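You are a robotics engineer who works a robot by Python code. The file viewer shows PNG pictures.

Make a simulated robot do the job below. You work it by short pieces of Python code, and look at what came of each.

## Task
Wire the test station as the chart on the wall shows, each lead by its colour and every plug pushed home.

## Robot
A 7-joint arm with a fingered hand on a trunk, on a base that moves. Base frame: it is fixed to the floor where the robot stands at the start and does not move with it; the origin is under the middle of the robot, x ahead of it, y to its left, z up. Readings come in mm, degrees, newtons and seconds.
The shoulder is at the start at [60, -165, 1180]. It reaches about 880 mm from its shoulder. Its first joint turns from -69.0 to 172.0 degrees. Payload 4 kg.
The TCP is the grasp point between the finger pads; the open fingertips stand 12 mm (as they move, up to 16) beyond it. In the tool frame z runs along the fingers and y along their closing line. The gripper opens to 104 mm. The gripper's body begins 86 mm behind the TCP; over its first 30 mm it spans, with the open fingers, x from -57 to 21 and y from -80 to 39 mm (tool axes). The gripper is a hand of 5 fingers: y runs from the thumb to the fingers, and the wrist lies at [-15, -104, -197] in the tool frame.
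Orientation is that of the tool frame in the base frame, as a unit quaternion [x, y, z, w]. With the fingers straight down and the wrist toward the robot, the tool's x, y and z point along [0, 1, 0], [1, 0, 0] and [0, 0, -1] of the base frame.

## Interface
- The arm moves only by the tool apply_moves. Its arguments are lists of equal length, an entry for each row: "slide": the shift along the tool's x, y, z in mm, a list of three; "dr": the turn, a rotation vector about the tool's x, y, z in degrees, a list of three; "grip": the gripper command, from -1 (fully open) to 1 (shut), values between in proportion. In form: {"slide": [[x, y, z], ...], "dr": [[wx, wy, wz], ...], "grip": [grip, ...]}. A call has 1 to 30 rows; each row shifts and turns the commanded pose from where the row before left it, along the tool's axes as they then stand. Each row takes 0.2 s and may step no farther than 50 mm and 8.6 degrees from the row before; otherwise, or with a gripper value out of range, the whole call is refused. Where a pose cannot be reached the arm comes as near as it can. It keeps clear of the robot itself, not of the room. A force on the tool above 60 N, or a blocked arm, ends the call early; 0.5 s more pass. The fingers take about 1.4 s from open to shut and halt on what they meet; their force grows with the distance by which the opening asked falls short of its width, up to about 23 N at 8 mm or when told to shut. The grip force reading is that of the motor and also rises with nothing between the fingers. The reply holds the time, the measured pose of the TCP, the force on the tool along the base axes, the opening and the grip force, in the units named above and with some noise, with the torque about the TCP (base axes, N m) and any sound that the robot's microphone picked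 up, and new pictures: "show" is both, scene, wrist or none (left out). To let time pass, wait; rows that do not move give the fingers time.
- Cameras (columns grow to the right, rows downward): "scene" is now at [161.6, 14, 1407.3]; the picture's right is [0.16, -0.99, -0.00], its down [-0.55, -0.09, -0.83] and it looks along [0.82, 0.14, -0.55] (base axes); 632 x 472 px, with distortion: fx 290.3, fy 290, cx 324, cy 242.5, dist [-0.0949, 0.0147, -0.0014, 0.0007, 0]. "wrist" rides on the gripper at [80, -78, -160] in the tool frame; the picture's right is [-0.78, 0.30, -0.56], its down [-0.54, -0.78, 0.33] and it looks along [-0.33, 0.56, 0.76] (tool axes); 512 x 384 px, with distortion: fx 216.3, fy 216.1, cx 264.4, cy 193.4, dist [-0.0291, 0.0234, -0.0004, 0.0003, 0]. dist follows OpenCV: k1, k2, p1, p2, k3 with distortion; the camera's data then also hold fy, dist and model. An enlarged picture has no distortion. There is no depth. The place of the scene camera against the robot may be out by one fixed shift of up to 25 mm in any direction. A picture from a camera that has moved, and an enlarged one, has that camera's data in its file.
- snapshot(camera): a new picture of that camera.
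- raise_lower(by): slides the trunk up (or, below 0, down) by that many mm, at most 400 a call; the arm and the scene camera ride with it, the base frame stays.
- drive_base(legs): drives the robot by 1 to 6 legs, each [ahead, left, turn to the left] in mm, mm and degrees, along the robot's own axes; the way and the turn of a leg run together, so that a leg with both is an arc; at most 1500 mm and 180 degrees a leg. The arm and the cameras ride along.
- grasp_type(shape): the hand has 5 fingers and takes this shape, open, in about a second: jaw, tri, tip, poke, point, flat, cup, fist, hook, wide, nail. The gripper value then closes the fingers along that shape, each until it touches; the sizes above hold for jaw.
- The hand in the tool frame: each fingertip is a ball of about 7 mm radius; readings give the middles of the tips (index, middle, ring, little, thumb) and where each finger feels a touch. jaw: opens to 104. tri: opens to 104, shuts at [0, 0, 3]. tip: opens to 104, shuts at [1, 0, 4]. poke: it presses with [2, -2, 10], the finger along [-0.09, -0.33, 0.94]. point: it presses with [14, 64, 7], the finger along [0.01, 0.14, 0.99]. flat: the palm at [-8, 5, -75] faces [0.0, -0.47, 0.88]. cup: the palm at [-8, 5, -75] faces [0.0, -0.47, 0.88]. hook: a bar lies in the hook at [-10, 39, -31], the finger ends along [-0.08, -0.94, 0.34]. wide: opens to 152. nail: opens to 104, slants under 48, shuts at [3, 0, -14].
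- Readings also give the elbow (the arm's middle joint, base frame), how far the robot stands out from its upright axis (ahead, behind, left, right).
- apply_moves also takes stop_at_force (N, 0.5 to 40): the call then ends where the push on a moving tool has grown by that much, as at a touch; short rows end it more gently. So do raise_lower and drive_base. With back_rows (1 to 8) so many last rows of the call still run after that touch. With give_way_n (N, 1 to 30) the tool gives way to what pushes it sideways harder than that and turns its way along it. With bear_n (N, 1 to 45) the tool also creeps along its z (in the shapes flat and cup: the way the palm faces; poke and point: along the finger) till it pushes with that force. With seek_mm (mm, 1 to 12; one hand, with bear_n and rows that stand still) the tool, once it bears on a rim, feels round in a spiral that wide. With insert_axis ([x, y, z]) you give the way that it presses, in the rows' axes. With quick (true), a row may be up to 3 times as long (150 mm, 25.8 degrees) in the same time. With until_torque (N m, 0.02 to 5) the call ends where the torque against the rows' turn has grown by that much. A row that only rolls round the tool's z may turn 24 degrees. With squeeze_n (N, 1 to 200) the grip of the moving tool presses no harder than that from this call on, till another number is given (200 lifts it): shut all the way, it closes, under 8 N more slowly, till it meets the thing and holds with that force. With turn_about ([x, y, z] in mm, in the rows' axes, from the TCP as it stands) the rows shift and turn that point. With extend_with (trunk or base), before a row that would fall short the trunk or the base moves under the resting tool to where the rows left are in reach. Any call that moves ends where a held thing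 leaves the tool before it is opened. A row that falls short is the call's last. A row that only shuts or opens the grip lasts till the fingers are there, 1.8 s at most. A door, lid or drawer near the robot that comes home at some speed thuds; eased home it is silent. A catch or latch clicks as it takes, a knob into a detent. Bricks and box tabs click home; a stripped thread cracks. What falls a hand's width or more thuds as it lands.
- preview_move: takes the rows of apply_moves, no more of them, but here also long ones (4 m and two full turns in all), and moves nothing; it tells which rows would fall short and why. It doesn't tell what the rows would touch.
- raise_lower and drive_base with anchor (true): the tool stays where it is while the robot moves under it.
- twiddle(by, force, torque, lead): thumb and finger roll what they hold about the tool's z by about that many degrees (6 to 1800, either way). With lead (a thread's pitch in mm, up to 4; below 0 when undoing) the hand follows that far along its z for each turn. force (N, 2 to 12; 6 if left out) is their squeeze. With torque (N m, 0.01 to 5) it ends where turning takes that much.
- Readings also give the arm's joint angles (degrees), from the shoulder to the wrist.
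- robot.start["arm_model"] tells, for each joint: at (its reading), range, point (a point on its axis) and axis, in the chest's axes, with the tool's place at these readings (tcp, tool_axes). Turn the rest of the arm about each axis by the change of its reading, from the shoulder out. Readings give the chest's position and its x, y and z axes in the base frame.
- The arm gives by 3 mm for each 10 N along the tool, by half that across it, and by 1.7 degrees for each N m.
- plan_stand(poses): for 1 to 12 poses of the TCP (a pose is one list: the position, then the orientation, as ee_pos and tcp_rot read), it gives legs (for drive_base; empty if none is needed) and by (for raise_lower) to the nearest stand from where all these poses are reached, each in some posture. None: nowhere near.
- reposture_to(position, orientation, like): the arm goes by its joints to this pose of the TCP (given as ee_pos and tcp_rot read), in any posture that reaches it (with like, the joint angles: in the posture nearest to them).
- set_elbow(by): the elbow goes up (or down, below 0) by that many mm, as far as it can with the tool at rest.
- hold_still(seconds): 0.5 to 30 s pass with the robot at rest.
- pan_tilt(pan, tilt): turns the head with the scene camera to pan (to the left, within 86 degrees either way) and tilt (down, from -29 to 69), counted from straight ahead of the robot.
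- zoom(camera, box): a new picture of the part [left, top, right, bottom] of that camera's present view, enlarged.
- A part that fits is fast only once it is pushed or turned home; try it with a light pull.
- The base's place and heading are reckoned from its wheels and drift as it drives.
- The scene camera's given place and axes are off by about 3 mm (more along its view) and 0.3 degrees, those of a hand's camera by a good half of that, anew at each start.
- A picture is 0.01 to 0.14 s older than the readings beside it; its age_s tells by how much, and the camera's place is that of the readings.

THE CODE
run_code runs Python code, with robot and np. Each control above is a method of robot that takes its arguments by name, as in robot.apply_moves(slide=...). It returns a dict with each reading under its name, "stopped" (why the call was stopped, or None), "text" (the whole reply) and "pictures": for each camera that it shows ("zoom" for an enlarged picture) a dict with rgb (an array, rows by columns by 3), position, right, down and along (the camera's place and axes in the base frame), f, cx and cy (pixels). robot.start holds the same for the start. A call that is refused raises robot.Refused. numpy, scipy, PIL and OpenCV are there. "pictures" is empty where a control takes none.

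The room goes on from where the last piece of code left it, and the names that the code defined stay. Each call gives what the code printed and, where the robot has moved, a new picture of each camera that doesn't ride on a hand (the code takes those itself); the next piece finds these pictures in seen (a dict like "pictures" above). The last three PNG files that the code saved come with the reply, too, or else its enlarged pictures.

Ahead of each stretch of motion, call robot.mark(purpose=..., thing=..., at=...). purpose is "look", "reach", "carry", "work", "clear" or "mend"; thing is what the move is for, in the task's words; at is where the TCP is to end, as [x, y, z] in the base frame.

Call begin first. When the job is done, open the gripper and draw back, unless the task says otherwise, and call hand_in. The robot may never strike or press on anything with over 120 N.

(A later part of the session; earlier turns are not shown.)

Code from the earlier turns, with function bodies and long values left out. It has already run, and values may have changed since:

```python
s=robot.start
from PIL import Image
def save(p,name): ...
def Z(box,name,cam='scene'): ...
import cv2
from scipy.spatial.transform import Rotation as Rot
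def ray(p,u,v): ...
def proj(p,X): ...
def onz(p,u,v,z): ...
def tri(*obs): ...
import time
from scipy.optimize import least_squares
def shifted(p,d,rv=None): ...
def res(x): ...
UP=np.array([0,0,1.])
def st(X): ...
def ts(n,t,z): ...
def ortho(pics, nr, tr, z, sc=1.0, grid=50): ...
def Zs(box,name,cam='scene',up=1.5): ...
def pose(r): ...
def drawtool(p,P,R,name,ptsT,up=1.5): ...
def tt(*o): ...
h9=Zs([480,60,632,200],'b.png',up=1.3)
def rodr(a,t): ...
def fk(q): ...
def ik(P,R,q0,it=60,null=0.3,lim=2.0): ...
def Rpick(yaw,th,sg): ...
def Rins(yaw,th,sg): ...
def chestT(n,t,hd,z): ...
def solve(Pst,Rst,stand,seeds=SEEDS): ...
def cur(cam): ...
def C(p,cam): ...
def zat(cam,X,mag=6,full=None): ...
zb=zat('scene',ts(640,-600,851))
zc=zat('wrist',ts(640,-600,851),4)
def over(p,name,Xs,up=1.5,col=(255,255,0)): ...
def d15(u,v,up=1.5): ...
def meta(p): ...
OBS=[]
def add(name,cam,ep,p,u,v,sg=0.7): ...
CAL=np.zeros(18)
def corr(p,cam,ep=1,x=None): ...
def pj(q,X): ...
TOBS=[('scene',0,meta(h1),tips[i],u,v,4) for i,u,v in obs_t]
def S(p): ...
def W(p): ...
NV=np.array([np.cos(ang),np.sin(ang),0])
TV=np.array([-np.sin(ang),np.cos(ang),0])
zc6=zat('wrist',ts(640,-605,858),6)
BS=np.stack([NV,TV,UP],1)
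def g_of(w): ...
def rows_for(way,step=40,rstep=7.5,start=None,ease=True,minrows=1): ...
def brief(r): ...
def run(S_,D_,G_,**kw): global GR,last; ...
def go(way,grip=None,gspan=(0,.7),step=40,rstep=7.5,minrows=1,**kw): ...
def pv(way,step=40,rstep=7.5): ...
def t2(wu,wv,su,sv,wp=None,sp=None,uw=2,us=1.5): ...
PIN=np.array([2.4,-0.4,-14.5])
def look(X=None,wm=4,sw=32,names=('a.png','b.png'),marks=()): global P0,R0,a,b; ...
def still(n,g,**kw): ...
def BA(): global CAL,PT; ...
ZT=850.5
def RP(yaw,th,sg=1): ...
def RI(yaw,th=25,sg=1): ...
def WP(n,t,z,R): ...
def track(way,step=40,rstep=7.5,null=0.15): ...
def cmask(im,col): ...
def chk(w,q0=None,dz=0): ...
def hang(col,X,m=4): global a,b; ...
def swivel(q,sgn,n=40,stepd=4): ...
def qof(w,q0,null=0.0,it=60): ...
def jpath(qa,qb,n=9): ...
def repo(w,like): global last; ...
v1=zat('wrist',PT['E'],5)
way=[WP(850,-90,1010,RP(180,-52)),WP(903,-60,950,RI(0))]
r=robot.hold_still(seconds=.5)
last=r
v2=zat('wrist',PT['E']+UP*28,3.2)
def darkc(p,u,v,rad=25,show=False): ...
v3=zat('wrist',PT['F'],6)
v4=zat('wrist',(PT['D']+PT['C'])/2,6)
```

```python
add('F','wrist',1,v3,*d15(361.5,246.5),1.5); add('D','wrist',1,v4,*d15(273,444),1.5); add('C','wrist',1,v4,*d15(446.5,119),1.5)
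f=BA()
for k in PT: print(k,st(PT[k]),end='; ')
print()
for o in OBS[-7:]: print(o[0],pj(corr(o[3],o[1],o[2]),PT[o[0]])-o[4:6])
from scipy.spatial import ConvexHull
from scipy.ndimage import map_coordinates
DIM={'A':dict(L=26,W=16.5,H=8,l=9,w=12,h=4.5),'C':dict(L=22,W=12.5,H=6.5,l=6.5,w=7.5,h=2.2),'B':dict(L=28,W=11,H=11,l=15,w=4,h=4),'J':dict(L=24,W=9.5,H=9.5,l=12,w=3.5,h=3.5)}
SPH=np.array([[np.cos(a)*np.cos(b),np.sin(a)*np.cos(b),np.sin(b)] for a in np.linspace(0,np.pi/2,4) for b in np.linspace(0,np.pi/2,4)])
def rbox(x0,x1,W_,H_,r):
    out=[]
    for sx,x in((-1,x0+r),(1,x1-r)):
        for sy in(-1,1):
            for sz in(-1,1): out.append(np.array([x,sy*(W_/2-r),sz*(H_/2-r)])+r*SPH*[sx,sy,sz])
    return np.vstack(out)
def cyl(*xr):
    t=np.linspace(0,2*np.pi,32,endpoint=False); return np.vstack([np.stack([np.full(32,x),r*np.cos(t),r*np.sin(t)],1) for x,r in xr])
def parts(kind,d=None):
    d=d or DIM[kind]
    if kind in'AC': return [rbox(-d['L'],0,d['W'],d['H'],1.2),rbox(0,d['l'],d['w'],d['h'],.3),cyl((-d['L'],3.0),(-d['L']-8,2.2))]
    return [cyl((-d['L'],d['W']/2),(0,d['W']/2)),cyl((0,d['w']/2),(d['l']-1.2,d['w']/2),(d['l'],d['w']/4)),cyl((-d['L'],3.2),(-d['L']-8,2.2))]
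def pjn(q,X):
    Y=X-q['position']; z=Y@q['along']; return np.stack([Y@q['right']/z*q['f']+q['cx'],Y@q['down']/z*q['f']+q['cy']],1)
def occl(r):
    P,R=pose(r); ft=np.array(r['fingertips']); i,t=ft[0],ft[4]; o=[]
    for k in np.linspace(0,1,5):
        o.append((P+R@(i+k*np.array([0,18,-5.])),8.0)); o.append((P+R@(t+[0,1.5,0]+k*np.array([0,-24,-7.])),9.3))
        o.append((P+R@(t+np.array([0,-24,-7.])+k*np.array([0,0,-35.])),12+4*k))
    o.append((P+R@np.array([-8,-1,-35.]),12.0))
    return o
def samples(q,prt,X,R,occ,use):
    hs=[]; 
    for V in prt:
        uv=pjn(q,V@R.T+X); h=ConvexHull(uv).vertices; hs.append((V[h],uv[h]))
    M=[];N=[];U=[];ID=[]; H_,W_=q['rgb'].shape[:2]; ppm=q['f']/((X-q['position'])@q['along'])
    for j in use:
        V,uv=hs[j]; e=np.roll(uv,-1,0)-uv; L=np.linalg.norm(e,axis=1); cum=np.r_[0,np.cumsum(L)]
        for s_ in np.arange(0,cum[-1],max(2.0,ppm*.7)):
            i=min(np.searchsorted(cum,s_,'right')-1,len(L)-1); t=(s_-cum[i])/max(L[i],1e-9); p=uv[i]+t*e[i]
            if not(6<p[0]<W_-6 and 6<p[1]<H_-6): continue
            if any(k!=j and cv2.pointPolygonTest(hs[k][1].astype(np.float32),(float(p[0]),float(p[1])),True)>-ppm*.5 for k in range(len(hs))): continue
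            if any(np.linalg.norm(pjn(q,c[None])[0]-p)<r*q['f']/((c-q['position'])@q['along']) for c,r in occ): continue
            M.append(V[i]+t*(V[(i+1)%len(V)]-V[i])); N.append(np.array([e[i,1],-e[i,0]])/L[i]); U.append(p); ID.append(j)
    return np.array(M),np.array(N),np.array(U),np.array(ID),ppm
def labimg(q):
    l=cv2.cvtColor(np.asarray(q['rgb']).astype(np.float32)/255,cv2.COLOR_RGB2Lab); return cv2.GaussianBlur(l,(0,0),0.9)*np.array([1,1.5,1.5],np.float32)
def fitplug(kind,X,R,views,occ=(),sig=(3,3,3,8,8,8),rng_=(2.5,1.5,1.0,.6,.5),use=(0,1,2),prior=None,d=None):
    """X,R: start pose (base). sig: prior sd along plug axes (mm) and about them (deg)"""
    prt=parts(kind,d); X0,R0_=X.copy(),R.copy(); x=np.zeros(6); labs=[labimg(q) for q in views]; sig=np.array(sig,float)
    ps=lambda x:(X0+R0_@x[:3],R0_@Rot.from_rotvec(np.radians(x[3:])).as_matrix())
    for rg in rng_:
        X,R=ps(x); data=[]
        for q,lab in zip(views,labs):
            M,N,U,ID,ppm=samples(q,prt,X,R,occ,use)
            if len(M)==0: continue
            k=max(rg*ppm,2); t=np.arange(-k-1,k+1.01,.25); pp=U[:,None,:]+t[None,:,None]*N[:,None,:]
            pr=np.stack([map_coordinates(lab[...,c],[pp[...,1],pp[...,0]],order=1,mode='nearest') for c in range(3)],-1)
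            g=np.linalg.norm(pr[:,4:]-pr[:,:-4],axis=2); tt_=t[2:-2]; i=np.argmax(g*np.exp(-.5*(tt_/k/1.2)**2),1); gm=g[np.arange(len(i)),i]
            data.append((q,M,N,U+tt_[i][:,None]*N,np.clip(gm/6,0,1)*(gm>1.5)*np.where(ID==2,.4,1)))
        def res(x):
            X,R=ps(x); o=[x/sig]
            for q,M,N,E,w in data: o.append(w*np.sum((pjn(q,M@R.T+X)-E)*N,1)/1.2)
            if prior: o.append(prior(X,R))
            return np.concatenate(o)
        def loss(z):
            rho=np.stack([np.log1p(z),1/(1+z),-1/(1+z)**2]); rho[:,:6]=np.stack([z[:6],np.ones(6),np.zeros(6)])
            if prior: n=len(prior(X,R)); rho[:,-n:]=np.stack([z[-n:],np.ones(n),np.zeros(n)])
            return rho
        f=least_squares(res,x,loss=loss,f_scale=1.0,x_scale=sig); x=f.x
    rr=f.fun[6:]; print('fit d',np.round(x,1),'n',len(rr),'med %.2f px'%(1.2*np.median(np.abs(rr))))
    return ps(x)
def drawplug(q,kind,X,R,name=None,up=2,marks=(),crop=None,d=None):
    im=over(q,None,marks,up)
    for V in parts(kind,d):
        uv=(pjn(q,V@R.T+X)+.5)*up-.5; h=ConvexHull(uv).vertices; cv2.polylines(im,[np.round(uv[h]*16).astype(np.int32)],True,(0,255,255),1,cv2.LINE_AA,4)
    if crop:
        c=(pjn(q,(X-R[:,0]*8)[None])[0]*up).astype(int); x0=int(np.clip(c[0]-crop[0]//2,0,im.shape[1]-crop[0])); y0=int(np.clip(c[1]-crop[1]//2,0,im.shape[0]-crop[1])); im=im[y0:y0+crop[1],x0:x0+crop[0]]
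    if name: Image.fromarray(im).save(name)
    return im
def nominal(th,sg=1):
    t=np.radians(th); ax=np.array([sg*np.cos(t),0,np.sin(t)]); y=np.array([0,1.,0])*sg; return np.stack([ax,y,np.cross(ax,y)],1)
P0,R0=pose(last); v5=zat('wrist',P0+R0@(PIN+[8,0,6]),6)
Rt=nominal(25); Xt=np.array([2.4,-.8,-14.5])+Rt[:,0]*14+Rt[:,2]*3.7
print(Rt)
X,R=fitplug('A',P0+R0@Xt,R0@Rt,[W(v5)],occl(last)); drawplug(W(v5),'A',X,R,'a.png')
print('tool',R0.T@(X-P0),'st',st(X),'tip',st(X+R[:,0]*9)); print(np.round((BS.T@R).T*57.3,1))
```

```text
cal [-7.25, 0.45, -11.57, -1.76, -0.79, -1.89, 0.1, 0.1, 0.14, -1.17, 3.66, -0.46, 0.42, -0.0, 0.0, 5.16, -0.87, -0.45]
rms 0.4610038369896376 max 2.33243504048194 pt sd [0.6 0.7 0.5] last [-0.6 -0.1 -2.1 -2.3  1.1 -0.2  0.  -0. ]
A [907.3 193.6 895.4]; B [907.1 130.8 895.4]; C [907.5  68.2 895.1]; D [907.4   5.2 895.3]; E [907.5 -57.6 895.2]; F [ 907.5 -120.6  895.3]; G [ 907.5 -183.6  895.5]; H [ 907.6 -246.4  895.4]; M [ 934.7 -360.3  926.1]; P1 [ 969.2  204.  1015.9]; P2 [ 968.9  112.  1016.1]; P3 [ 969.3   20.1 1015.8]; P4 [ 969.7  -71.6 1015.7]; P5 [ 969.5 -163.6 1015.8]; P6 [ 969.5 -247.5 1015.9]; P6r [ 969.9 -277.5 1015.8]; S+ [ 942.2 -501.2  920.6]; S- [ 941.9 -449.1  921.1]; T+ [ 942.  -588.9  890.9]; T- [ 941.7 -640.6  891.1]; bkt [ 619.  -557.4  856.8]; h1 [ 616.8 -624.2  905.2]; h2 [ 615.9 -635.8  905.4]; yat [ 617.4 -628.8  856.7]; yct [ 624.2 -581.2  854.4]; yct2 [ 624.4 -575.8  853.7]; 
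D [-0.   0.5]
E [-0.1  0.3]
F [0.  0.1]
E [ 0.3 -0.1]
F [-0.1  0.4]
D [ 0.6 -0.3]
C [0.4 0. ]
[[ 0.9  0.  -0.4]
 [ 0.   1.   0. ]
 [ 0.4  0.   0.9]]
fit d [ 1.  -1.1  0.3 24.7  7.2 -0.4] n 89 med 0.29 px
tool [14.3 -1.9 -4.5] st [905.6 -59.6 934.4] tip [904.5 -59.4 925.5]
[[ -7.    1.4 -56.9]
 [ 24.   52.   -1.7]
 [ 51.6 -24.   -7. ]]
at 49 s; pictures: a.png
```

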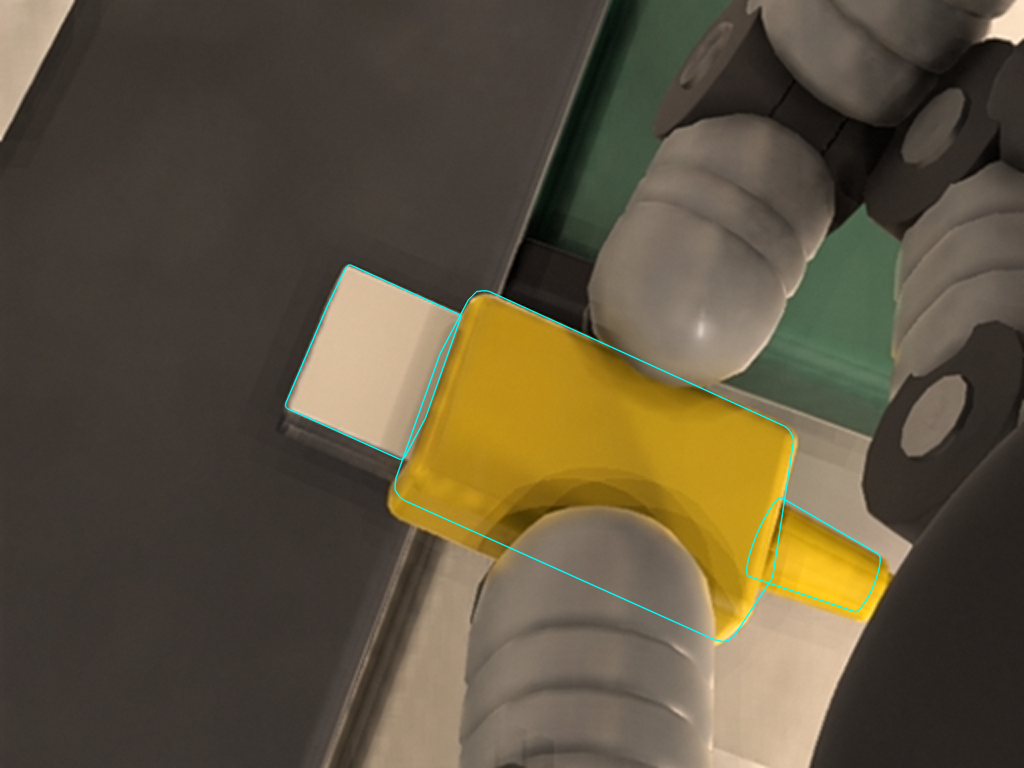

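```python
TOBS=[(c,e,p,X_,u,v,sg*2.5) for c,e,p,X_,u,v,sg in TOBS]
f=BA()
for k in PT: print(k,st(PT[k]),end='; ')
HUE=dict(yellow=49,orange=25,red=2,pink=332,purple=280,blue=224,green=128)
def featimg(q,col):
    im=cv2.GaussianBlur(np.asarray(q['rgb']).astype(np.float32)/255,(0,0),0.8); h=cv2.cvtColor(im,cv2.COLOR_RGB2HSV); L=cv2.cvtColor(im,cv2.COLOR_RGB2Lab)[...,0]
    if col in HUE:
        hh=np.radians(h[...,0]-HUE[col]); ch=h[...,1]*h[...,2]; F=100*np.sqrt(np.clip(ch*np.clip(np.cos(hh),0,1)**3*h[...,1],0,1)+.004)
    elif col=='white': F=L*1.5
    else: F=-L*1.5
    return F.astype(np.float32),L
def boxedges(d,cam):
    c=np.array([[x,sy*d['w']/2,sz*d['h']/2] for x in(0,d['l']) for sy in(-1,1) for sz in(-1,1)]); E=[]
    faces={(0,1):cam[0]>d['l'],(1,-1):cam[1]<-d['w']/2,(1,1):cam[1]>d['w']/2,(2,-1):cam[2]<-d['h']/2,(2,1):cam[2]>d['h']/2}
    for i in range(8):
        for j in range(i+1,8):
            df=np.nonzero(np.abs(c[i]-c[j])>1e-6)[0]
            if len(df)!=1 or (c[i][0]==0 and c[j][0]==0): continue
            if any(faces.get((ax,1 if c[i][ax]>0 else -1),False) for ax in range(3) if ax!=df[0]): E.append((c[i],c[j]))
    return E
def samples2(q,kind,d,prt,X,R,occ):
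    if kind in'BJ': return samples(q,prt,X,R,occ,(0,1,2))
    M,N,U,ID,ppm=samples(q,prt,X,R,occ,(0,2)); M,N,U,ID=map(list,(M,N,U,ID))
    ub=pjn(q,prt[0]@R.T+X); ub=ub[ConvexHull(ub).vertices].astype(np.float32); H_,W_=q['rgb'].shape[:2]
    for c0,c1 in boxedges(d,R.T@(q['position']-X)):
        e=np.diff(pjn(q,np.array([c0,c1])@R.T+X),axis=0)[0]; Le=np.linalg.norm(e)
        if Le<ppm*2.5: continue
        n=max(int(Le/max(2,ppm*.7)),2)
        for t in np.linspace(.12,.88,n):
            m=c0+t*(c1-c0); p=pjn(q,(R@m+X)[None])[0]
            if not(6<p[0]<W_-6 and 6<p[1]<H_-6) or cv2.pointPolygonTest(ub,(float(p[0]),float(p[1])),True)>-ppm*.6: continue
            M.append(m); N.append(np.array([e[1],-e[0]])/Le); U.append(p); ID.append(1)
    return np.array(M),np.array(N),np.array(U),np.array(ID),ppm
def fitplug(kind,col,X,R,views,occ=(),sig=(3,3,3,6,6,6),rng_=(3,2,1.2,.7,.5,.4),prior=None,d=None,quiet=False,nometal=2):
    d=d or DIM[kind]; prt=parts(kind,d); X0,R0_=X.copy(),R.copy(); x=np.zeros(6); fe=[featimg(q,col) for q in views]; sig=np.array(sig,float)
    ps=lambda x:(X0+R0_@x[:3],R0_@Rot.from_rotvec(np.radians(x[3:])).as_matrix())
    global FD
    for it,rg in enumerate(rng_):
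        X,R=ps(x); data=[]
        for q,(F,L) in zip(views,fe):
            M,N,U,ID,ppm=samples2(q,kind,d,prt,X,R,occ)
            if len(M)==0: continue
            k=max(rg*ppm,1.5); t=np.arange(-k-1,k+1.01,.25); pp=U[:,None,:]+t[None,:,None]*N[:,None,:]
            pf=map_coordinates(F,[pp[...,1],pp[...,0]],order=1,mode='nearest'); pl=map_coordinates(L,[pp[...,1],pp[...,0]],order=1,mode='nearest')
            g=np.where((ID==1)[:,None],np.abs(pl[:,4:]-pl[:,:-4]),pf[:,:-4]-pf[:,4:]); tt_=t[2:-2]; i=np.argmax(g*np.exp(-.5*(tt_/k/1.0)**2),1); gm=g[np.arange(len(i)),i]
            w=np.clip(gm/6,0,1)*(gm>1.2)*np.where(ID==2,.35,1)*np.where(ID==1,it>=nometal,1)
            data.append((q,M,N,U+tt_[i][:,None]*N,w,ID))
        npr=len(prior(X,R)) if prior else 0
        def res(x):
            X,R=ps(x); o=[x/sig]
            if prior: o.append(prior(X,R))
            for q,M,N,E,w,ID in data: o.append(w*np.sum((pjn(q,M@R.T+X)-E)*N,1)/(1.2+rg))
            return np.concatenate(o)
        def loss(z):
            rho=np.stack([np.log1p(z),1/(1+z),-1/(1+z)**2]); n=6+npr; rho[:,:n]=np.stack([z[:n],np.ones(n),np.zeros(n)]); return rho
        f=least_squares(res,x,loss=loss,x_scale=sig); x=f.x
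    FD=data; rr=f.fun[6+npr:]; rr=rr[rr!=0]
    if not quiet: print('fit d',np.round(x,1),'n',len(rr),'med %.2f px'%((1.2+rg)*np.median(np.abs(rr))))
    return ps(x)
def drawplug(q,kind,X,R,name=None,up=2,marks=(),crop=None,d=None):
    im=over(q,None,marks,up); d=d or DIM[kind]
    for j,V in enumerate(parts(kind,d)):
        if j==1 and kind in'AC':
            for e in boxedges(d,R.T@(q['position']-X)): cv2.polylines(im,[np.round(((pjn(q,np.array(e)@R.T+X)+.5)*up-.5)*16).astype(np.int32)],False,(0,255,255),1,cv2.LINE_AA,4)
            continue
        uv=(pjn(q,V@R.T+X)+.5)*up-.5; h=ConvexHull(uv).vertices; cv2.polylines(im,[np.round(uv[h]*16).astype(np.int32)],True,(0,255,255),1,cv2.LINE_AA,4)
    if crop:
        c=(pjn(q,(X-R[:,0]*8)[None])[0]*up).astype(int); x0=int(np.clip(c[0]-crop[0]//2,0,im.shape[1]-crop[0])); y0=int(np.clip(c[1]-crop[1]//2,0,im.shape[0]-crop[1])); im=im[y0:y0+crop[1],x0:x0+crop[0]]
    if name: Image.fromarray(im).save(name)
    return im
X,R=fitplug('A','yellow',P0+R0@Xt,R0@Rt,[W(v5)],occl(last)); drawplug(W(v5),'A',X,R,'a.png',crop=(760,500))
print('tool',R0.T@(X-P0),'st',st(X),'tip',st(X+R[:,0]*9)); print(np.round((BS.T@R).T*57.3,1))
# the same plug as it lay on the table, seen by both cameras
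def flat(yaw): a_=ts(np.cos(np.radians(yaw)),np.sin(np.radians(yaw)),0); return np.stack([a_,np.cross(UP,a_),UP],1)
ims=[]
for kind,col,n,t,yaw in [('A','yellow',626,-630,177),('C','yellow',630,-581,177),('B','black',634,-553,195)]:
    Xa,Ra=fitplug(kind,col,ts(n,t,ZT+DIM[kind]['H']/2),flat(yaw),[W(zc6),S(zb)],sig=(3,3,3,1,1,5)); print(st(Xa),np.round((BS.T@Ra)[:,0]*57.3,1))
    ims.append(np.hstack([drawplug(W(zc6),kind,Xa,Ra,up=2,crop=(480,300)),drawplug(S(zb),kind,Xa,Ra,up=2.5,crop=(400,300))]))
Image.fromarray(np.vstack(ims)).save('b.png')
```

```text
cal [-7.04, 0.8, -11.82, -2.05, -1.02, -1.94, 0.1, 0.14, 0.14, -1.15, 3.68, -0.41, 0.42, 0.0, 0.0, 5.19, -0.85, -0.44]
rms 0.3743748441737044 max 1.2194513907797955 pt sd [0.7 0.7 0.6] last [-0.2 -0.1 -0.8 -0.9  0.4 -0.3  0.  -0. ]
A [907.3 193.5 895.4]; B [907.2 130.7 895.5]; C [907.5  68.1 895.1]; D [907.5   5.2 895.3]; E [907.6 -57.6 895.2]; F [ 907.6 -120.6  895.3]; G [ 907.5 -183.5  895.5]; H [ 907.7 -246.3  895.4]; M [ 934.8 -360.2  926.1]; P1 [ 969.2  203.9 1015.9]; P2 [ 968.8  111.9 1016.1]; P3 [ 969.3   20.1 1015.8]; P4 [ 969.7  -71.6 1015.7]; P5 [ 969.5 -163.5 1015.7]; P6 [ 969.6 -247.4 1015.9]; P6r [ 970.  -277.4 1015.7]; S+ [ 942.1 -501.1  920.7]; S- [ 941.9 -449.   921. ]; T+ [ 942.  -588.8  891. ]; T- [ 941.7 -640.5  891.2]; bkt [ 619.1 -557.4  856.7]; h1 [ 616.8 -624.1  905.2]; h2 [ 615.9 -635.7  905.3]; yat [ 617.5 -628.7  856.6]; yct [ 624.3 -581.2  854.3]; yct2 [ 624.5 -575.7  853.6]; fit d [ 1.5  0.5  5.7 -1.7  4.4  2.2] n 105 med 0.39 px
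tool [12.5 -0.3  0.5] st [911.  -58.1 934. ] tip [910.3 -57.7 925. ]
[[ -4.4   2.4 -57.1]
 [ -1.5  57.2   2.5]
 [ 57.1   1.7  -4.4]]
fit d [-0.3 -0.9  0.6 -1.6  0.1 -2.3] n 287 med 0.40 px
[ 626.3 -629.1  855.1] [-57.1   5.3  -0.1]
fit d [-0.2  0.5  1.  -0.   0.  -1.4] n 253 med 0.15 px
[ 630.2 -581.5  854.7] [-57.1   4.4  -0. ]
fit d [ 0.4 -0.7  0.5  0.   0.2  0.9] n 201 med 0.24 px
[ 633.5 -552.5  856.5] [-55.1 -15.7  -0.2]
at 49 s; pictures: a.png, b.png
```

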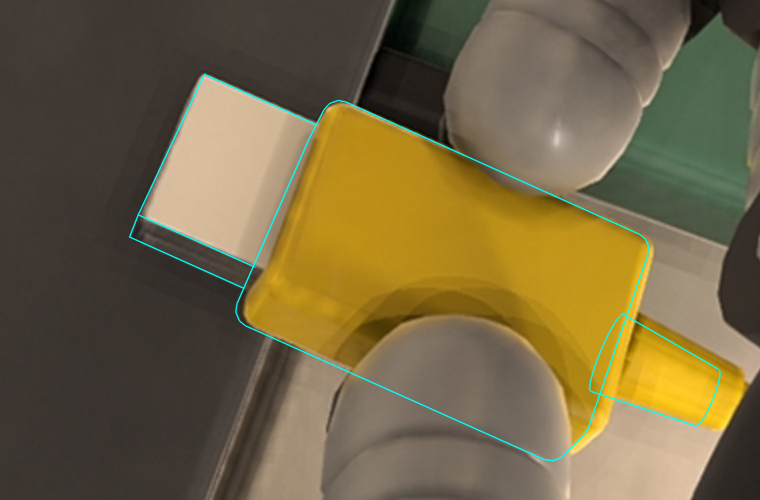

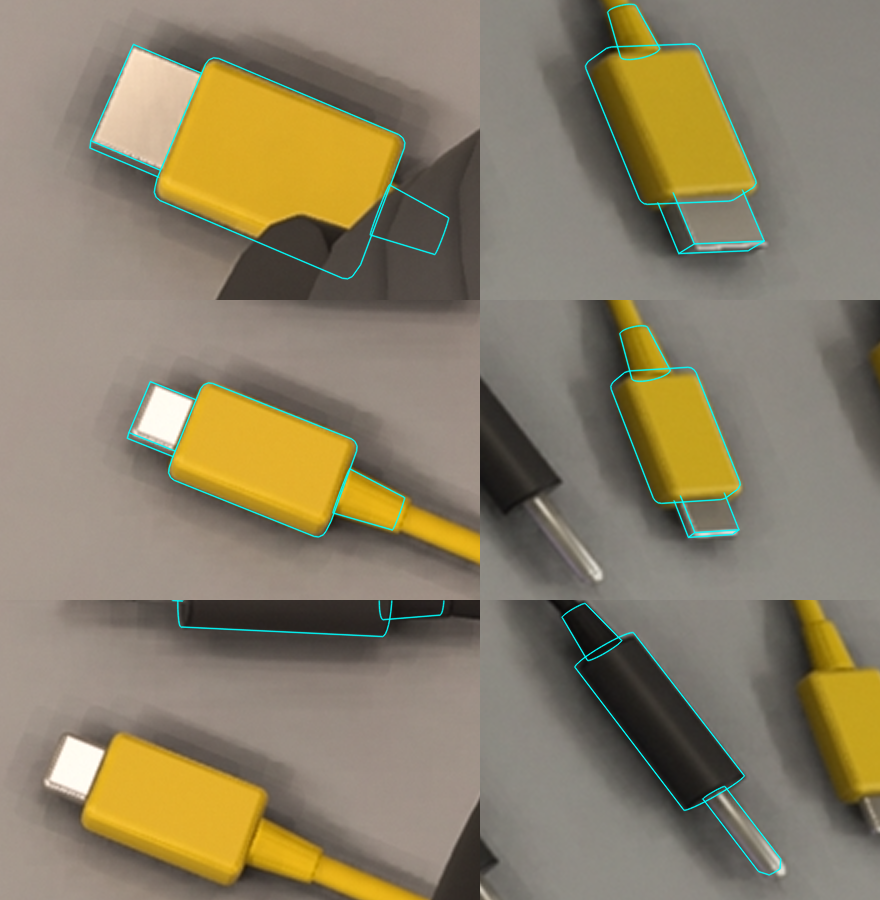

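```python
def refine_dims(kind,inst,keys='LWHlwh'):
    for it in range(3):
        d=DIM[kind]; Ds=[]
        for I in inst:
            I['X'],I['R']=fitplug(kind,I['col'],I['X'],I['R'],I['views'],I.get('occ',()),sig=I['sig'],rng_=(1,.6,.45,.4),quiet=True,nometal=0,prior=I.get('prior')); Ds.append(FD)
        base=np.array([d[k] for k in 'LWHlwh'],float)
        def res(x):
            dd=base+x[:6]
            if kind in'BJ': dd[2]=dd[1]; dd[5]=dd[4]
            o=[x[:6]/.7]
            for j,(I,D) in enumerate(zip(inst,Ds)):
                y=x[6+6*j:12+6*j]; X=I['X']+I['R']@y[:3]; R=I['R']@Rot.from_rotvec(np.radians(y[3:])).as_matrix(); o.append(y/np.array(I['sig']))
                if I.get('prior'): o.append(I['prior'](X,R))
                for q,M,N,E,w,ID in D:
                    M2=np.where((ID==0)[:,None],M*dd[:3]/base[:3],np.where((ID==1)[:,None],M*dd[3:]/base[3:],M-[dd[0]-base[0],0,0]))
                    o.append(w*(ID!=2)*np.sum((pjn(q,M2@R.T+X)-E)*N,1)/.7)
            return np.concatenate(o)
        f=least_squares(res,np.zeros(6+6*len(inst)),loss='soft_l1'); dd=base+f.x[:6]
        if kind in'BJ': dd[2]=dd[1]; dd[5]=dd[4]
        DIM[kind]=dict(zip('LWHlwh',np.round(dd,2).tolist()))
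    print(kind,DIM[kind],[st(I['X']) for I in inst])
DIM['A']=dict(L=26,W=16,H=8,l=9,w=12,h=4.5)
iA=[dict(col='yellow',X=ts(626.3,-629.1,855),R=flat(175),views=[W(zc6),S(zb)],sig=(3,3,3,1,1,5),occ=[])]
refine_dims('A',iA)
iC=[dict(col='yellow',X=ts(630.2,-581.5,854.5),R=flat(175.6),views=[W(zc6),S(zb)],sig=(3,3,3,1,1,5))]
refine_dims('C',iC)
iB=[dict(col='black',X=ts(633.5,-552.5,856.5),R=flat(195.9),views=[W(zc),S(zb)],sig=(3,3,3,1,1,5))]
refine_dims('B',iB)
X,R=fitplug('A','yellow',P0+R0@Xt,R0@Rt,[W(v5)],occl(last),sig=(3,1.5,1.5,3,6,6)); drawplug(W(v5),'A',X,R,'a.png',crop=(760,500))
print('tool',R0.T@(X-P0),'st',st(X),'tip',st(X+R[:,0]*9)); print(np.round((BS.T@R).T*57.3,1))
```

```text
A {'L': 25.68, 'W': 16.18, 'H': 7.7, 'l': 8.81, 'w': 11.6, 'h': 2.84} [array([ 626.2, -629. ,  855.2])]
C {'L': 21.8, 'W': 12.62, 'H': 6.29, 'l': 5.8, 'w': 7.33, 'h': 0.34} [array([ 630.2, -581.4,  854.8])]
B {'L': 27.56, 'W': 10.61, 'H': 10.61, 'l': 15.63, 'w': 2.4, 'h': 2.4} [array([ 633.7, -552.7,  856.5])]
fit d [ 1.2 -1.7  0.4 -2.1  7.4  1.6] n 111 med 0.42 px
tool [14.5 -2.5 -4.3] st [905.7 -60.2 934.2] tip [904.6 -60.  925.3]
[[ -7.4   1.7 -56.8]
 [ -1.8  57.2   2. ]
 [ 56.8   2.1  -7.3]]
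at 49 s; pictures: a.png
```

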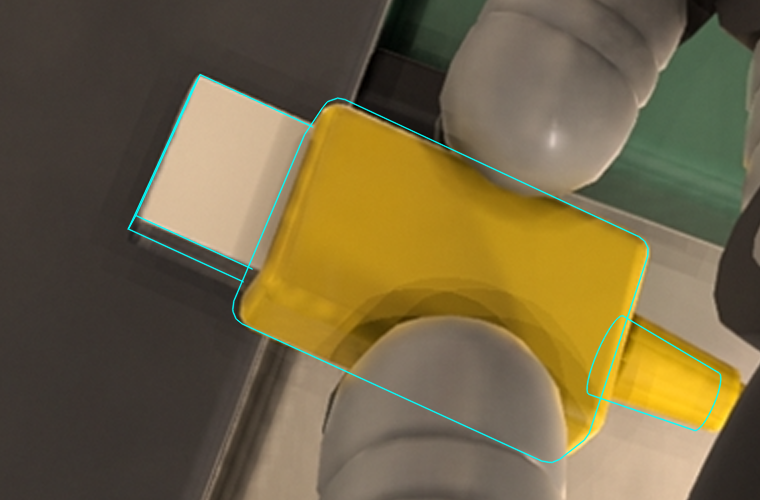

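```python
oh=[o for o in OBS if o[0] in('h1','h2') and o[1]=='wrist']
def camxy(p,u,v): return np.array([(u-p['cx'])/p['f'],(v-p['cy'])/p['f']])
for o in oh: print(o[0],np.round(camxy(o[3],o[4],o[5])*1000,1))
for uv in [(349,265),(287,407)]: print(np.round(camxy(v5,*d15(*uv,2))*1000,1))
pl=oh[0][3]
for nm,uvo,uvn in [('body back left',(614,341),(795,433)),('body front left',(397,263),(478,293)),('body front right',(346,398),(389,508)),('relief root l',(609,390),(783,503)),('relief root r',(594,443),(762,589)),('relief end r',(671,466),(862,618)),('metal BR',(268,355),(277,428))]:
    print(nm,np.round(camxy(pl,*d15(*uvo,2))*1000,1),np.round(camxy(v5,*d15(*uvn,2))*1000,1))
```

```text
h1 [-97.2  94.9]
h2 [-121.7  148.5]
[-94.3  95.6]
[-118.4  150.6]
body back left [ 77.9 149. ] [ 78.3 160.6]
body front left [-48.4 103.6] [-44.4 106.4]
body front right [-78.  182.2] [-78.9 189.7]
relief root l [ 75.  177.5] [ 73.7 187.7]
relief root r [ 66.3 208.4] [ 65.5 221. ]
relief end r [111.1 221.8] [104.3 232.2]
metal BR [-123.4  157.2] [-122.2  158.7]
at 49 s; pictures: none, as the robot has not moved
```

```python
r=still(2,1.0,squeeze_n=20); print(r['fingertips'])
P0,R0=pose(last); v6=zat('wrist',P0+R0@(PIN+[8,0,6]),6)
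DIM['A']=dict(L=25.7,W=16,H=7.8,l=9,w=12,h=4.5)
X,R=fitplug('A','yellow',X,R,[W(v6)],occl(last),sig=(3,1.5,1.5,3,6,6)); drawplug(W(v6),'A',X,R,'a.png',crop=(760,500))
print('tool',R0.T@(X-P0),'st',st(X),'tip',st(X+R[:,0]*9)); print(np.round((BS.T@R).T*57.3,1))
# housing: box along the camera axes, drawn over the start picture
Bc=np.array([[-0.78,0.30,-0.56],[-0.54,-0.78,0.33],[-0.33,0.56,0.76]]).T
pw=cur('wrist'); Bc=R0.T@np.stack([pw['right'],pw['down'],pw['along']],1); Cc=R0.T@(pw['position']-P0); print(Cc,np.round(Bc.T,3).tolist())
Ps,Rs=pose(s); q=shifted(h9,CAL[:3])
im=over(q,None,[],1.3)
def hbox(hx,hy,z0,z1): return np.array([[sx*hx,sy*hy,z] for sx in(-1,1) for sy in(-1,1) for z in(z0,z1)])
uv=(proj(q,(hbox(21,21,-24,-1)@Bc.T+Cc)@Rs.T+Ps)+.5)*1.3
for i in range(8):
    for j in range(i):
        if bin(i^j).count('1')==1: cv2.line(im,tuple(uv[i].astype(int).tolist()),tuple(uv[j].astype(int).tolist()),(255,255,0),1)
Image.fromarray(im).save('b.png')
```

```text
t 50.3 tcp [916.2 -57.5 945.1] F [ 0.1 -0.4 -0.1] w 10.0 ff 9.0 q [40, 37, -72, 103, -15, -36, -3] stopped None
   | mean force: [-0.42, -0.09, 0.08]
   | touch: [[0.7, 6.9, -10.3], -, -, -, [1.1, -9.7, -10.6]]
   | joints allow a turn about the tool's z of: [120.0, -220.0]
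[[3.9, 12.0, -13.1], [-8.9, -3.0, -58.3], [-25.0, -4.5, -65.4], [-37.3, -5.9, -71.1], [2.6, -14.5, -14.8]]
fit d [ 0.7 -0.3  1.   4.4 -2.1 -1.2] n 101 med 0.37 px
tool [14.7 -3.  -3.7] st [906.6 -60.5 933.3] tip [905.8 -60.4 924.4]
[[ -5.3   0.5 -57.1]
 [  2.4  57.2   0.3]
 [ 57.   -2.4  -5.3]]
[  80.5  -77.2 -159.1] [[-0.777, 0.294, -0.557], [-0.533, -0.777, 0.333], [-0.335, 0.556, 0.761]]
at 50 s; pictures: scene, a.png, b.png
```

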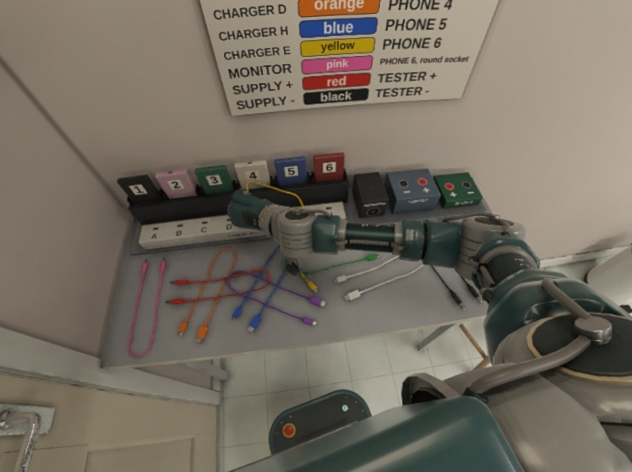

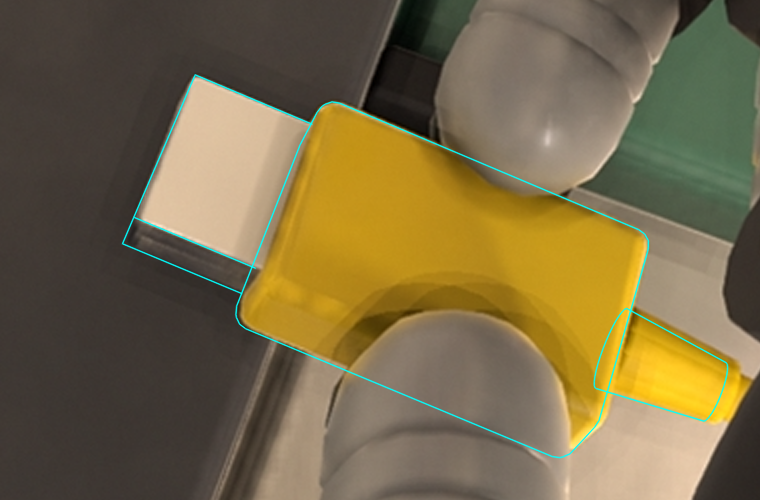

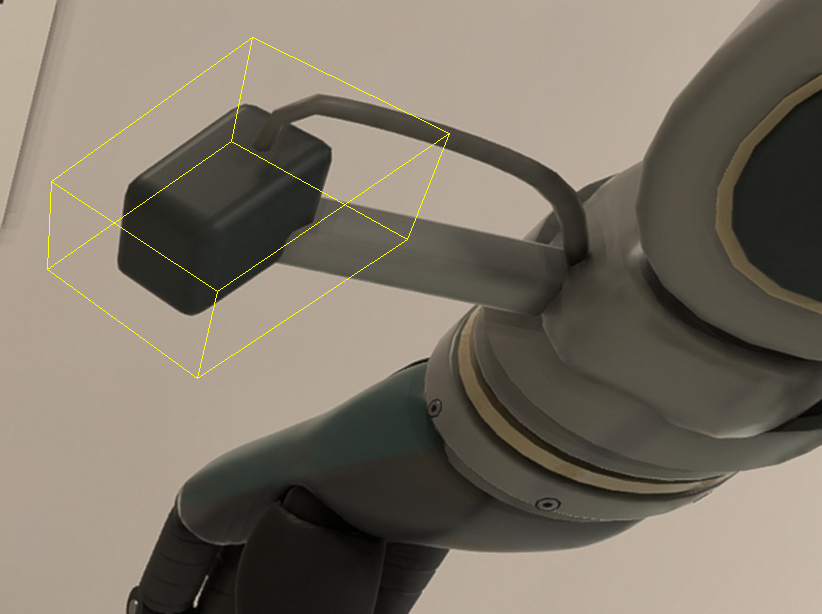

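```python
def fitplug(kind,col,X,R,views,occ=(),sig=(3,3,3,6,6,6),rng_=(3,2,1.2,.7,.5,.4),prior=None,d=None,quiet=False,nometal=2):
    d=d or DIM[kind]; prt=parts(kind,d); X0,R0_=X.copy(),R.copy(); x=np.zeros(6); sig=np.array(sig,float)
    fe=[(featimg(q,col)[0],cv2.GaussianBlur(np.asarray(q['rgb']).astype(np.float32),(0,0),0.7)) for q in views]
    ps=lambda x:(X0+R0_@x[:3],R0_@Rot.from_rotvec(np.radians(x[3:])).as_matrix())
    global FD
    for it,rg in enumerate(rng_):
        X,R=ps(x); data=[]
        for q,(F,I) in zip(views,fe):
            M,N,U,ID,ppm=samples2(q,kind,d,prt,X,R,occ)
            if len(M)==0: continue
            k=max(rg*ppm,1.5); t=np.arange(-k-3,k+3.01,.125); pp=U[:,None,:]+t[None,:,None]*N[:,None,:]; co=[pp[...,1],pp[...,0]]
            pf=map_coordinates(F,co,order=1,mode='nearest'); pi_=np.stack([map_coordinates(I[...,c],co,order=1,mode='nearest') for c in range(3)],-1)
            gi=np.linalg.norm(pi_[:,8:]-pi_[:,:-8],axis=2)/3; tt_=t[4:-4]
            g=np.where((ID==1)[:,None],gi,pf[:,:-8]-pf[:,8:]); i=np.argmax(g*np.exp(-.5*(tt_/k)**2)*(np.abs(tt_)<=k),1); gm=g[np.arange(len(i)),i]
            i=np.argmax(gi*(np.abs(tt_[None,:]-tt_[i][:,None])<=np.where(ID==1,.3,1.8)[:,None]),1)
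            w=np.clip(gm/6,0,1)*(gm>1.5)*np.where(ID==2,.35,1)*np.where(ID==1,it>=nometal,1)
            data.append((q,M,N,U+tt_[i][:,None]*N,w,ID))
        npr=len(prior(X,R)) if prior else 0
        def res(x):
            X,R=ps(x); o=[x/sig]
            if prior: o.append(prior(X,R))
            for q,M,N,E,w,ID in data: o.append(w*np.sum((pjn(q,M@R.T+X)-E)*N,1)/(.8+rg))
            return np.concatenate(o)
        def loss(z):
            rho=np.stack([np.log1p(z),1/(1+z),-1/(1+z)**2]); n=6+npr; rho[:,:n]=np.stack([z[:n],np.ones(n),np.zeros(n)]); return rho
        f=least_squares(res,x,loss=loss,x_scale=sig); x=f.x
    FD=data; rr=f.fun[6+npr:]; rr=rr[rr!=0]
    if not quiet: print('fit d',np.round(x,1),'n',len(rr),'med %.2f px'%((.8+rg)*np.median(np.abs(rr))))
    return ps(x)
def refine_dims(kind,inst,sgd=(.7,.7,.3,.7,.3,.03)):
    base0=np.array([DIM[kind][k] for k in 'LWHlwh'],float)
    for it in range(3):
        d=DIM[kind]; Ds=[]
        for I in inst:
            I['X'],I['R']=fitplug(kind,I['col'],I['X'],I['R'],I['views'],I.get('occ',()),sig=I['sig'],rng_=(1,.6,.45,.4),quiet=True,nometal=0,prior=I.get('prior')); Ds.append(FD)
        base=np.array([d[k] for k in 'LWHlwh'],float)
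        def res(x):
            dd=base+x[:6]
            if kind in'BJ': dd[2]=dd[1]; dd[5]=dd[4]
            o=[(base+x[:6]-base0)/np.array(sgd)]
            for j,(I,D) in enumerate(zip(inst,Ds)):
                y=x[6+6*j:12+6*j]; X=I['X']+I['R']@y[:3]; R=I['R']@Rot.from_rotvec(np.radians(y[3:])).as_matrix(); o.append(y/np.array(I['sig']))
                if I.get('prior'): o.append(I['prior'](X,R))
                for q,M,N,E,w,ID in D:
                    M2=np.where((ID==0)[:,None],M*dd[:3]/base[:3],np.where((ID==1)[:,None],M*dd[3:]/base[3:],M-[dd[0]-base[0],0,0]))
                    o.append(w*(ID!=2)*np.sum((pjn(q,M2@R.T+X)-E)*N,1)/.7)
            return np.concatenate(o)
        f=least_squares(res,np.zeros(6+6*len(inst)),loss='soft_l1'); dd=base+f.x[:6]
        if kind in'BJ': dd[2]=dd[1]; dd[5]=dd[4]
        DIM[kind]=dict(zip('LWHlwh',np.round(dd,2).tolist()))
    print(kind,DIM[kind],[st(I['X']) for I in inst])
DIM['A']=dict(L=26,W=16,H=8,l=9,w=12,h=4.5); DIM['C']=dict(L=22,W=12.4,H=6.5,l=6,w=7.4,h=2.2); DIM['B']=dict(L=28,W=10.5,H=10.5,l=15.5,w=4,h=4)
refine_dims('A',iA); refine_dims('C',iC); refine_dims('B',iB,sgd=(.7,.7,.7,.7,.03,.03))
X,R=fitplug('A','yellow',X,R,[W(v6)],occl(last),sig=(3,3,3,3,6,6)); drawplug(W(v6),'A',X,R,'a.png',crop=(760,500))
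print('tool',R0.T@(X-P0),'st',st(X),'tip',st(X+R[:,0]*9)); print(np.round((BS.T@R).T*57.3,1))
iA2=iA+[dict(col='yellow',X=X,R=R,views=[W(v6)],sig=(3,3,3,3,6,6),occ=occl(last))]
refine_dims('A',iA2); X,R=iA2[1]['X'],iA2[1]['R'];drawplug(W(v6),'A',X,R,'b.png',crop=(760,500))
print('tool',R0.T@(X-P0),'st',st(X),'tip',st(X+R[:,0]*9)); print(np.round((BS.T@R).T*57.3,1))
```

```text
A {'L': 25.39, 'W': 15.96, 'H': 7.73, 'l': 8.82, 'w': 11.63, 'h': 4.48} [array([ 626.3, -629.1,  855.2])]
C {'L': 21.68, 'W': 12.51, 'H': 6.52, 'l': 5.8, 'w': 7.01, 'h': 2.17} [array([ 630.2, -581.4,  854.7])]
B {'L': 27.6, 'W': 10.62, 'H': 10.62, 'l': 15.54, 'w': 3.23, 'h': 3.23} [array([ 633.7, -552.6,  856.3])]
fit d [ 0.  -0.7 -1.5 -2.1  0.1  0.2] n 114 med 0.41 px
tool [15.2 -3.7 -5.1] st [905.1 -61.2 933.4] tip [904.3 -61.  924.5]
[[ -5.3   0.7 -57. ]
 [  0.4  57.3   0.6]
 [ 57.1  -0.3  -5.3]]
A {'L': 25.61, 'W': 15.91, 'H': 7.47, 'l': 8.94, 'w': 11.7, 'h': 4.39} [array([ 626.4, -629.1,  855.2]), array([905. , -61.2, 933.5])]
tool [15.2 -3.7 -5.3] st [905.  -61.2 933.5] tip [904.1 -61.1 924.5]
[[ -5.9   0.2 -57. ]
 [  0.7  57.3   0.2]
 [ 57.   -0.6  -5.9]]
at 50 s; pictures: a.png, b.png
```

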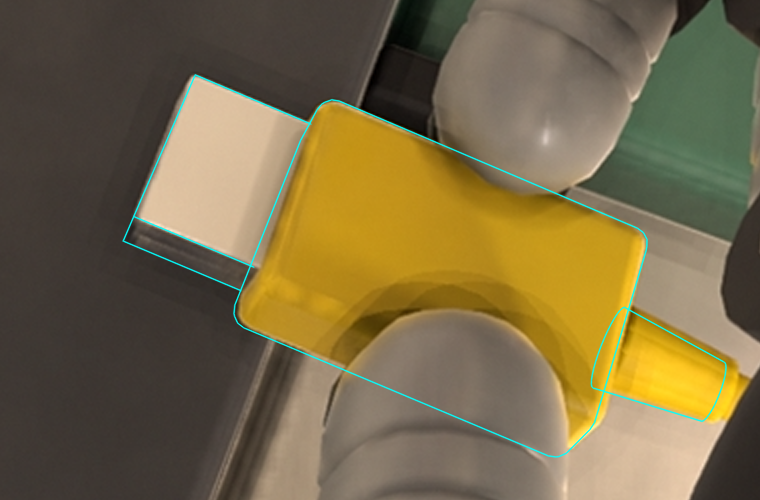

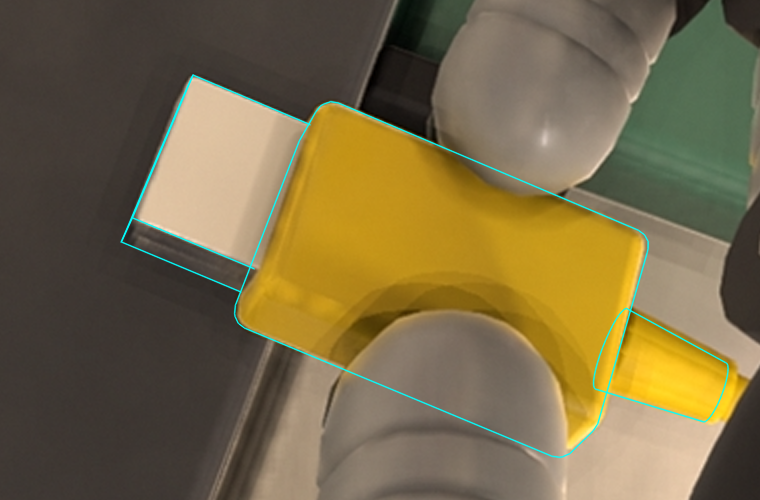

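```python
DIM['A']=dict(L=25.6,W=15.95,H=7.7,l=8.9,w=11.7,h=4.4)
def hold_of(X,R):
    P0,R0=pose(last); return R0.T@(X-P0),R0.T@R
def align(kind,H,S_,h,yaw=0,keep=0.):
    Xt,Rt=H; y=ts(-np.sin(np.radians(yaw)),np.cos(np.radians(yaw)),0); y=y*np.sign(y@(pose(last)[1]@Rt[:,1])); Rw=np.stack([-UP,y,np.cross(-UP,y)],1)
    Rh=Rw@Rt.T; tipT=Xt+Rt[:,0]*DIM[kind]['l']; return (S_+UP*h-Rh@tipT,Rh)
def settle():
    global last
    last=robot.hold_still(seconds=.5); return last
def seeplug(kind,col,H,sock=None,sig=(2,2,2,3,5,5),name='a.png',rng_=(2,1.2,.7,.5,.4),crop=(900,620)):
    global v6
    P0,R0=pose(last); X,R=P0+R0@H[0],R0@H[1]; v6=zat('wrist',X-R[:,0]*3,6); q=W(v6)
    X,R=fitplug(kind,col,X,R,[q],occl(last),sig=sig,rng_=rng_)
    drawplug(q,kind,X,R,name,crop=crop,marks=[] if sock is None else [sock])
    H=hold_of(X,R); A=(BS.T@R)*57.3; tip=X+R[:,0]*DIM[kind]['l']
    print('in tool',H[0],'pitch %.1f'%np.degrees(np.arctan2(H[1][2,0],abs(H[1][0,0]))),'| tip',st(tip),'axis n,t deg',A[:2,0],'yaw %.1f'%(-A[0,1]*np.sign(A[1,1])), '' if sock is None else ('tip-socket',st(tip-sock)))
    return H
H=hold_of(X,R)
w=align('A',H,PT['E'],3); print(st(w[0]),np.round(BS.T@w[1],2))
r=go([w],step=8,rstep=2); settle()
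H=seeplug('A','yellow',H,PT['E'])
```

```text
[917.5 -53.7 919.8] [[-0.3 -0.   0.9]
 [-0.   1.   0. ]
 [-0.9 -0.  -0.3]]
t 51.9 tcp [917.7 -54.3 920.4] F [-0.2 -0.3  0.1] w 9.9 ff 8.9 q [32, 34, -67, 97, -31, -30, 1] stopped None
   | touch: [[1.3, 6.8, -9.6], -, -, -, [1.2, -9.3, -10.9]]
   | joints allow a turn about the tool's z of: [20.0, -220.0]
   rows 4 err [ 0.2 -0.5  0.6] [ 0.  -0.1  0. ]
fit d [ 1.  -0.3  1.8  0.1 -0.3 -0.1] n 121 med 0.28 px
in tool [15.6 -4.1 -3.3] pitch 19.3 | tip [909.7 -58.6 897.8] axis n,t deg [ 0.4 -0.1] yaw -0.0 ('tip-socket', array([ 2.1, -1. ,  2.6]))
at 52 s; pictures: scene, a.png
```

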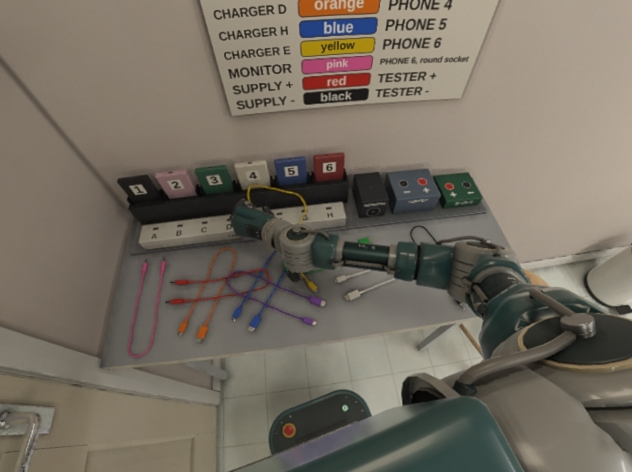

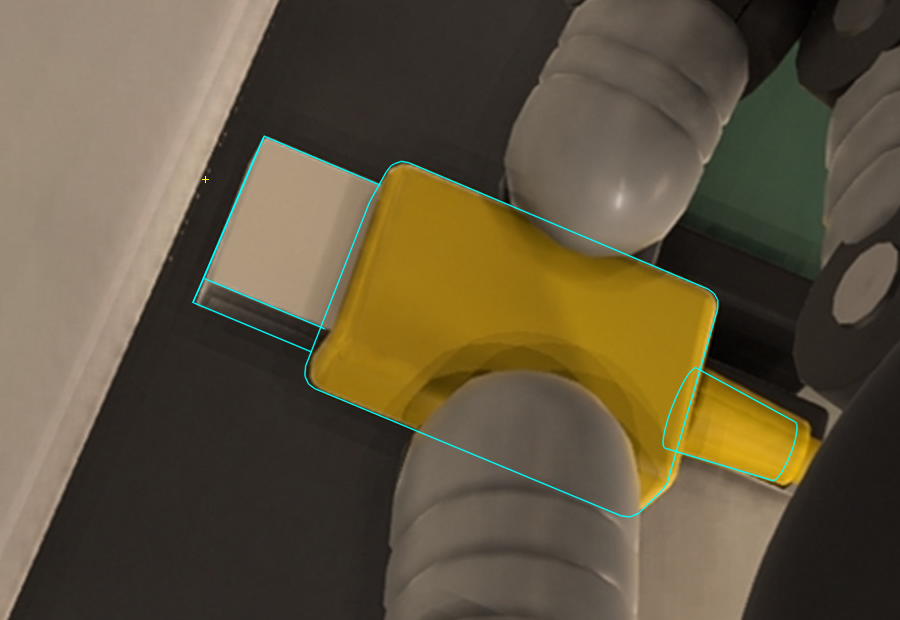

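```python
P0,R0=pose(last)
for i in range(4):
    p=cur('wrist'); print(np.round(R0.T@(p['position']-P0),2).tolist(),np.round(R0.T@p['along'],4).tolist())
for i in range(3):
    settle(); P0,R0=pose(last); p=cur('wrist'); print(st(P0),last['tcp_rot'],np.round(R0.T@(p['position']-P0),2).tolist(),np.round(R0.T@p['along'],4).tolist())
for i in range(3): Hh=seeplug('A','yellow',H,PT['E'])
v7=zat('wrist',PT['E']-NV*12+UP*0,3); over(W(v7),'b.png',[PT[k]+TV*d+NV*e for k in 'DEF' for d,e in((7,3),(7,-3),(-7,3),(-7,-3))],2);
```

```text
[80.94, -77.49, -157.7] [-0.3353, 0.5549, 0.7614]
[80.94, -77.49, -157.7] [-0.3353, 0.5549, 0.7614]
[80.94, -77.49, -157.7] [-0.3353, 0.5549, 0.7614]
[80.94, -77.49, -157.7] [-0.3353, 0.5549, 0.7614]
[917.8 -54.3 920.4] [-0.12, 0.805, 0.085, 0.575] [80.95, -77.59, -157.73] [-0.3354, 0.5549, 0.7613]
[917.8 -54.3 920.4] [-0.12, 0.805, 0.085, 0.575] [80.95, -77.59, -157.73] [-0.3355, 0.5549, 0.7612]
[917.8 -54.3 920.4] [-0.12, 0.805, 0.085, 0.575] [80.95, -77.59, -157.73] [-0.3354, 0.555, 0.7613]
fit d [-0.  -0.   0.  -0.1 -0.2  0.1] n 122 med 0.33 px
in tool [15.6 -4.1 -3.2] pitch 19.5 | tip [909.8 -58.5 897.8] axis n,t deg [0.6 0.1] yaw 0.1 ('tip-socket', array([ 2.2, -0.9,  2.6]))
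fit d [-0.  -0.   0.  -0.1 -0.2  0.1] n 121 med 0.35 px
in tool [15.6 -4.1 -3.3] pitch 19.5 | tip [909.7 -58.5 897.8] axis n,t deg [0.6 0.1] yaw 0.0 ('tip-socket', array([ 2.2, -0.9,  2.6]))
fit d [-0.  -0.   0.  -0.1 -0.2  0.1] n 121 med 0.31 px
in tool [15.6 -4.1 -3.3] pitch 19.5 | tip [909.7 -58.5 897.8] axis n,t deg [0.6 0. ] yaw 0.0 ('tip-socket', array([ 2.2, -0.9,  2.6]))
at 54 s; pictures: scene, a.png, b.png
```

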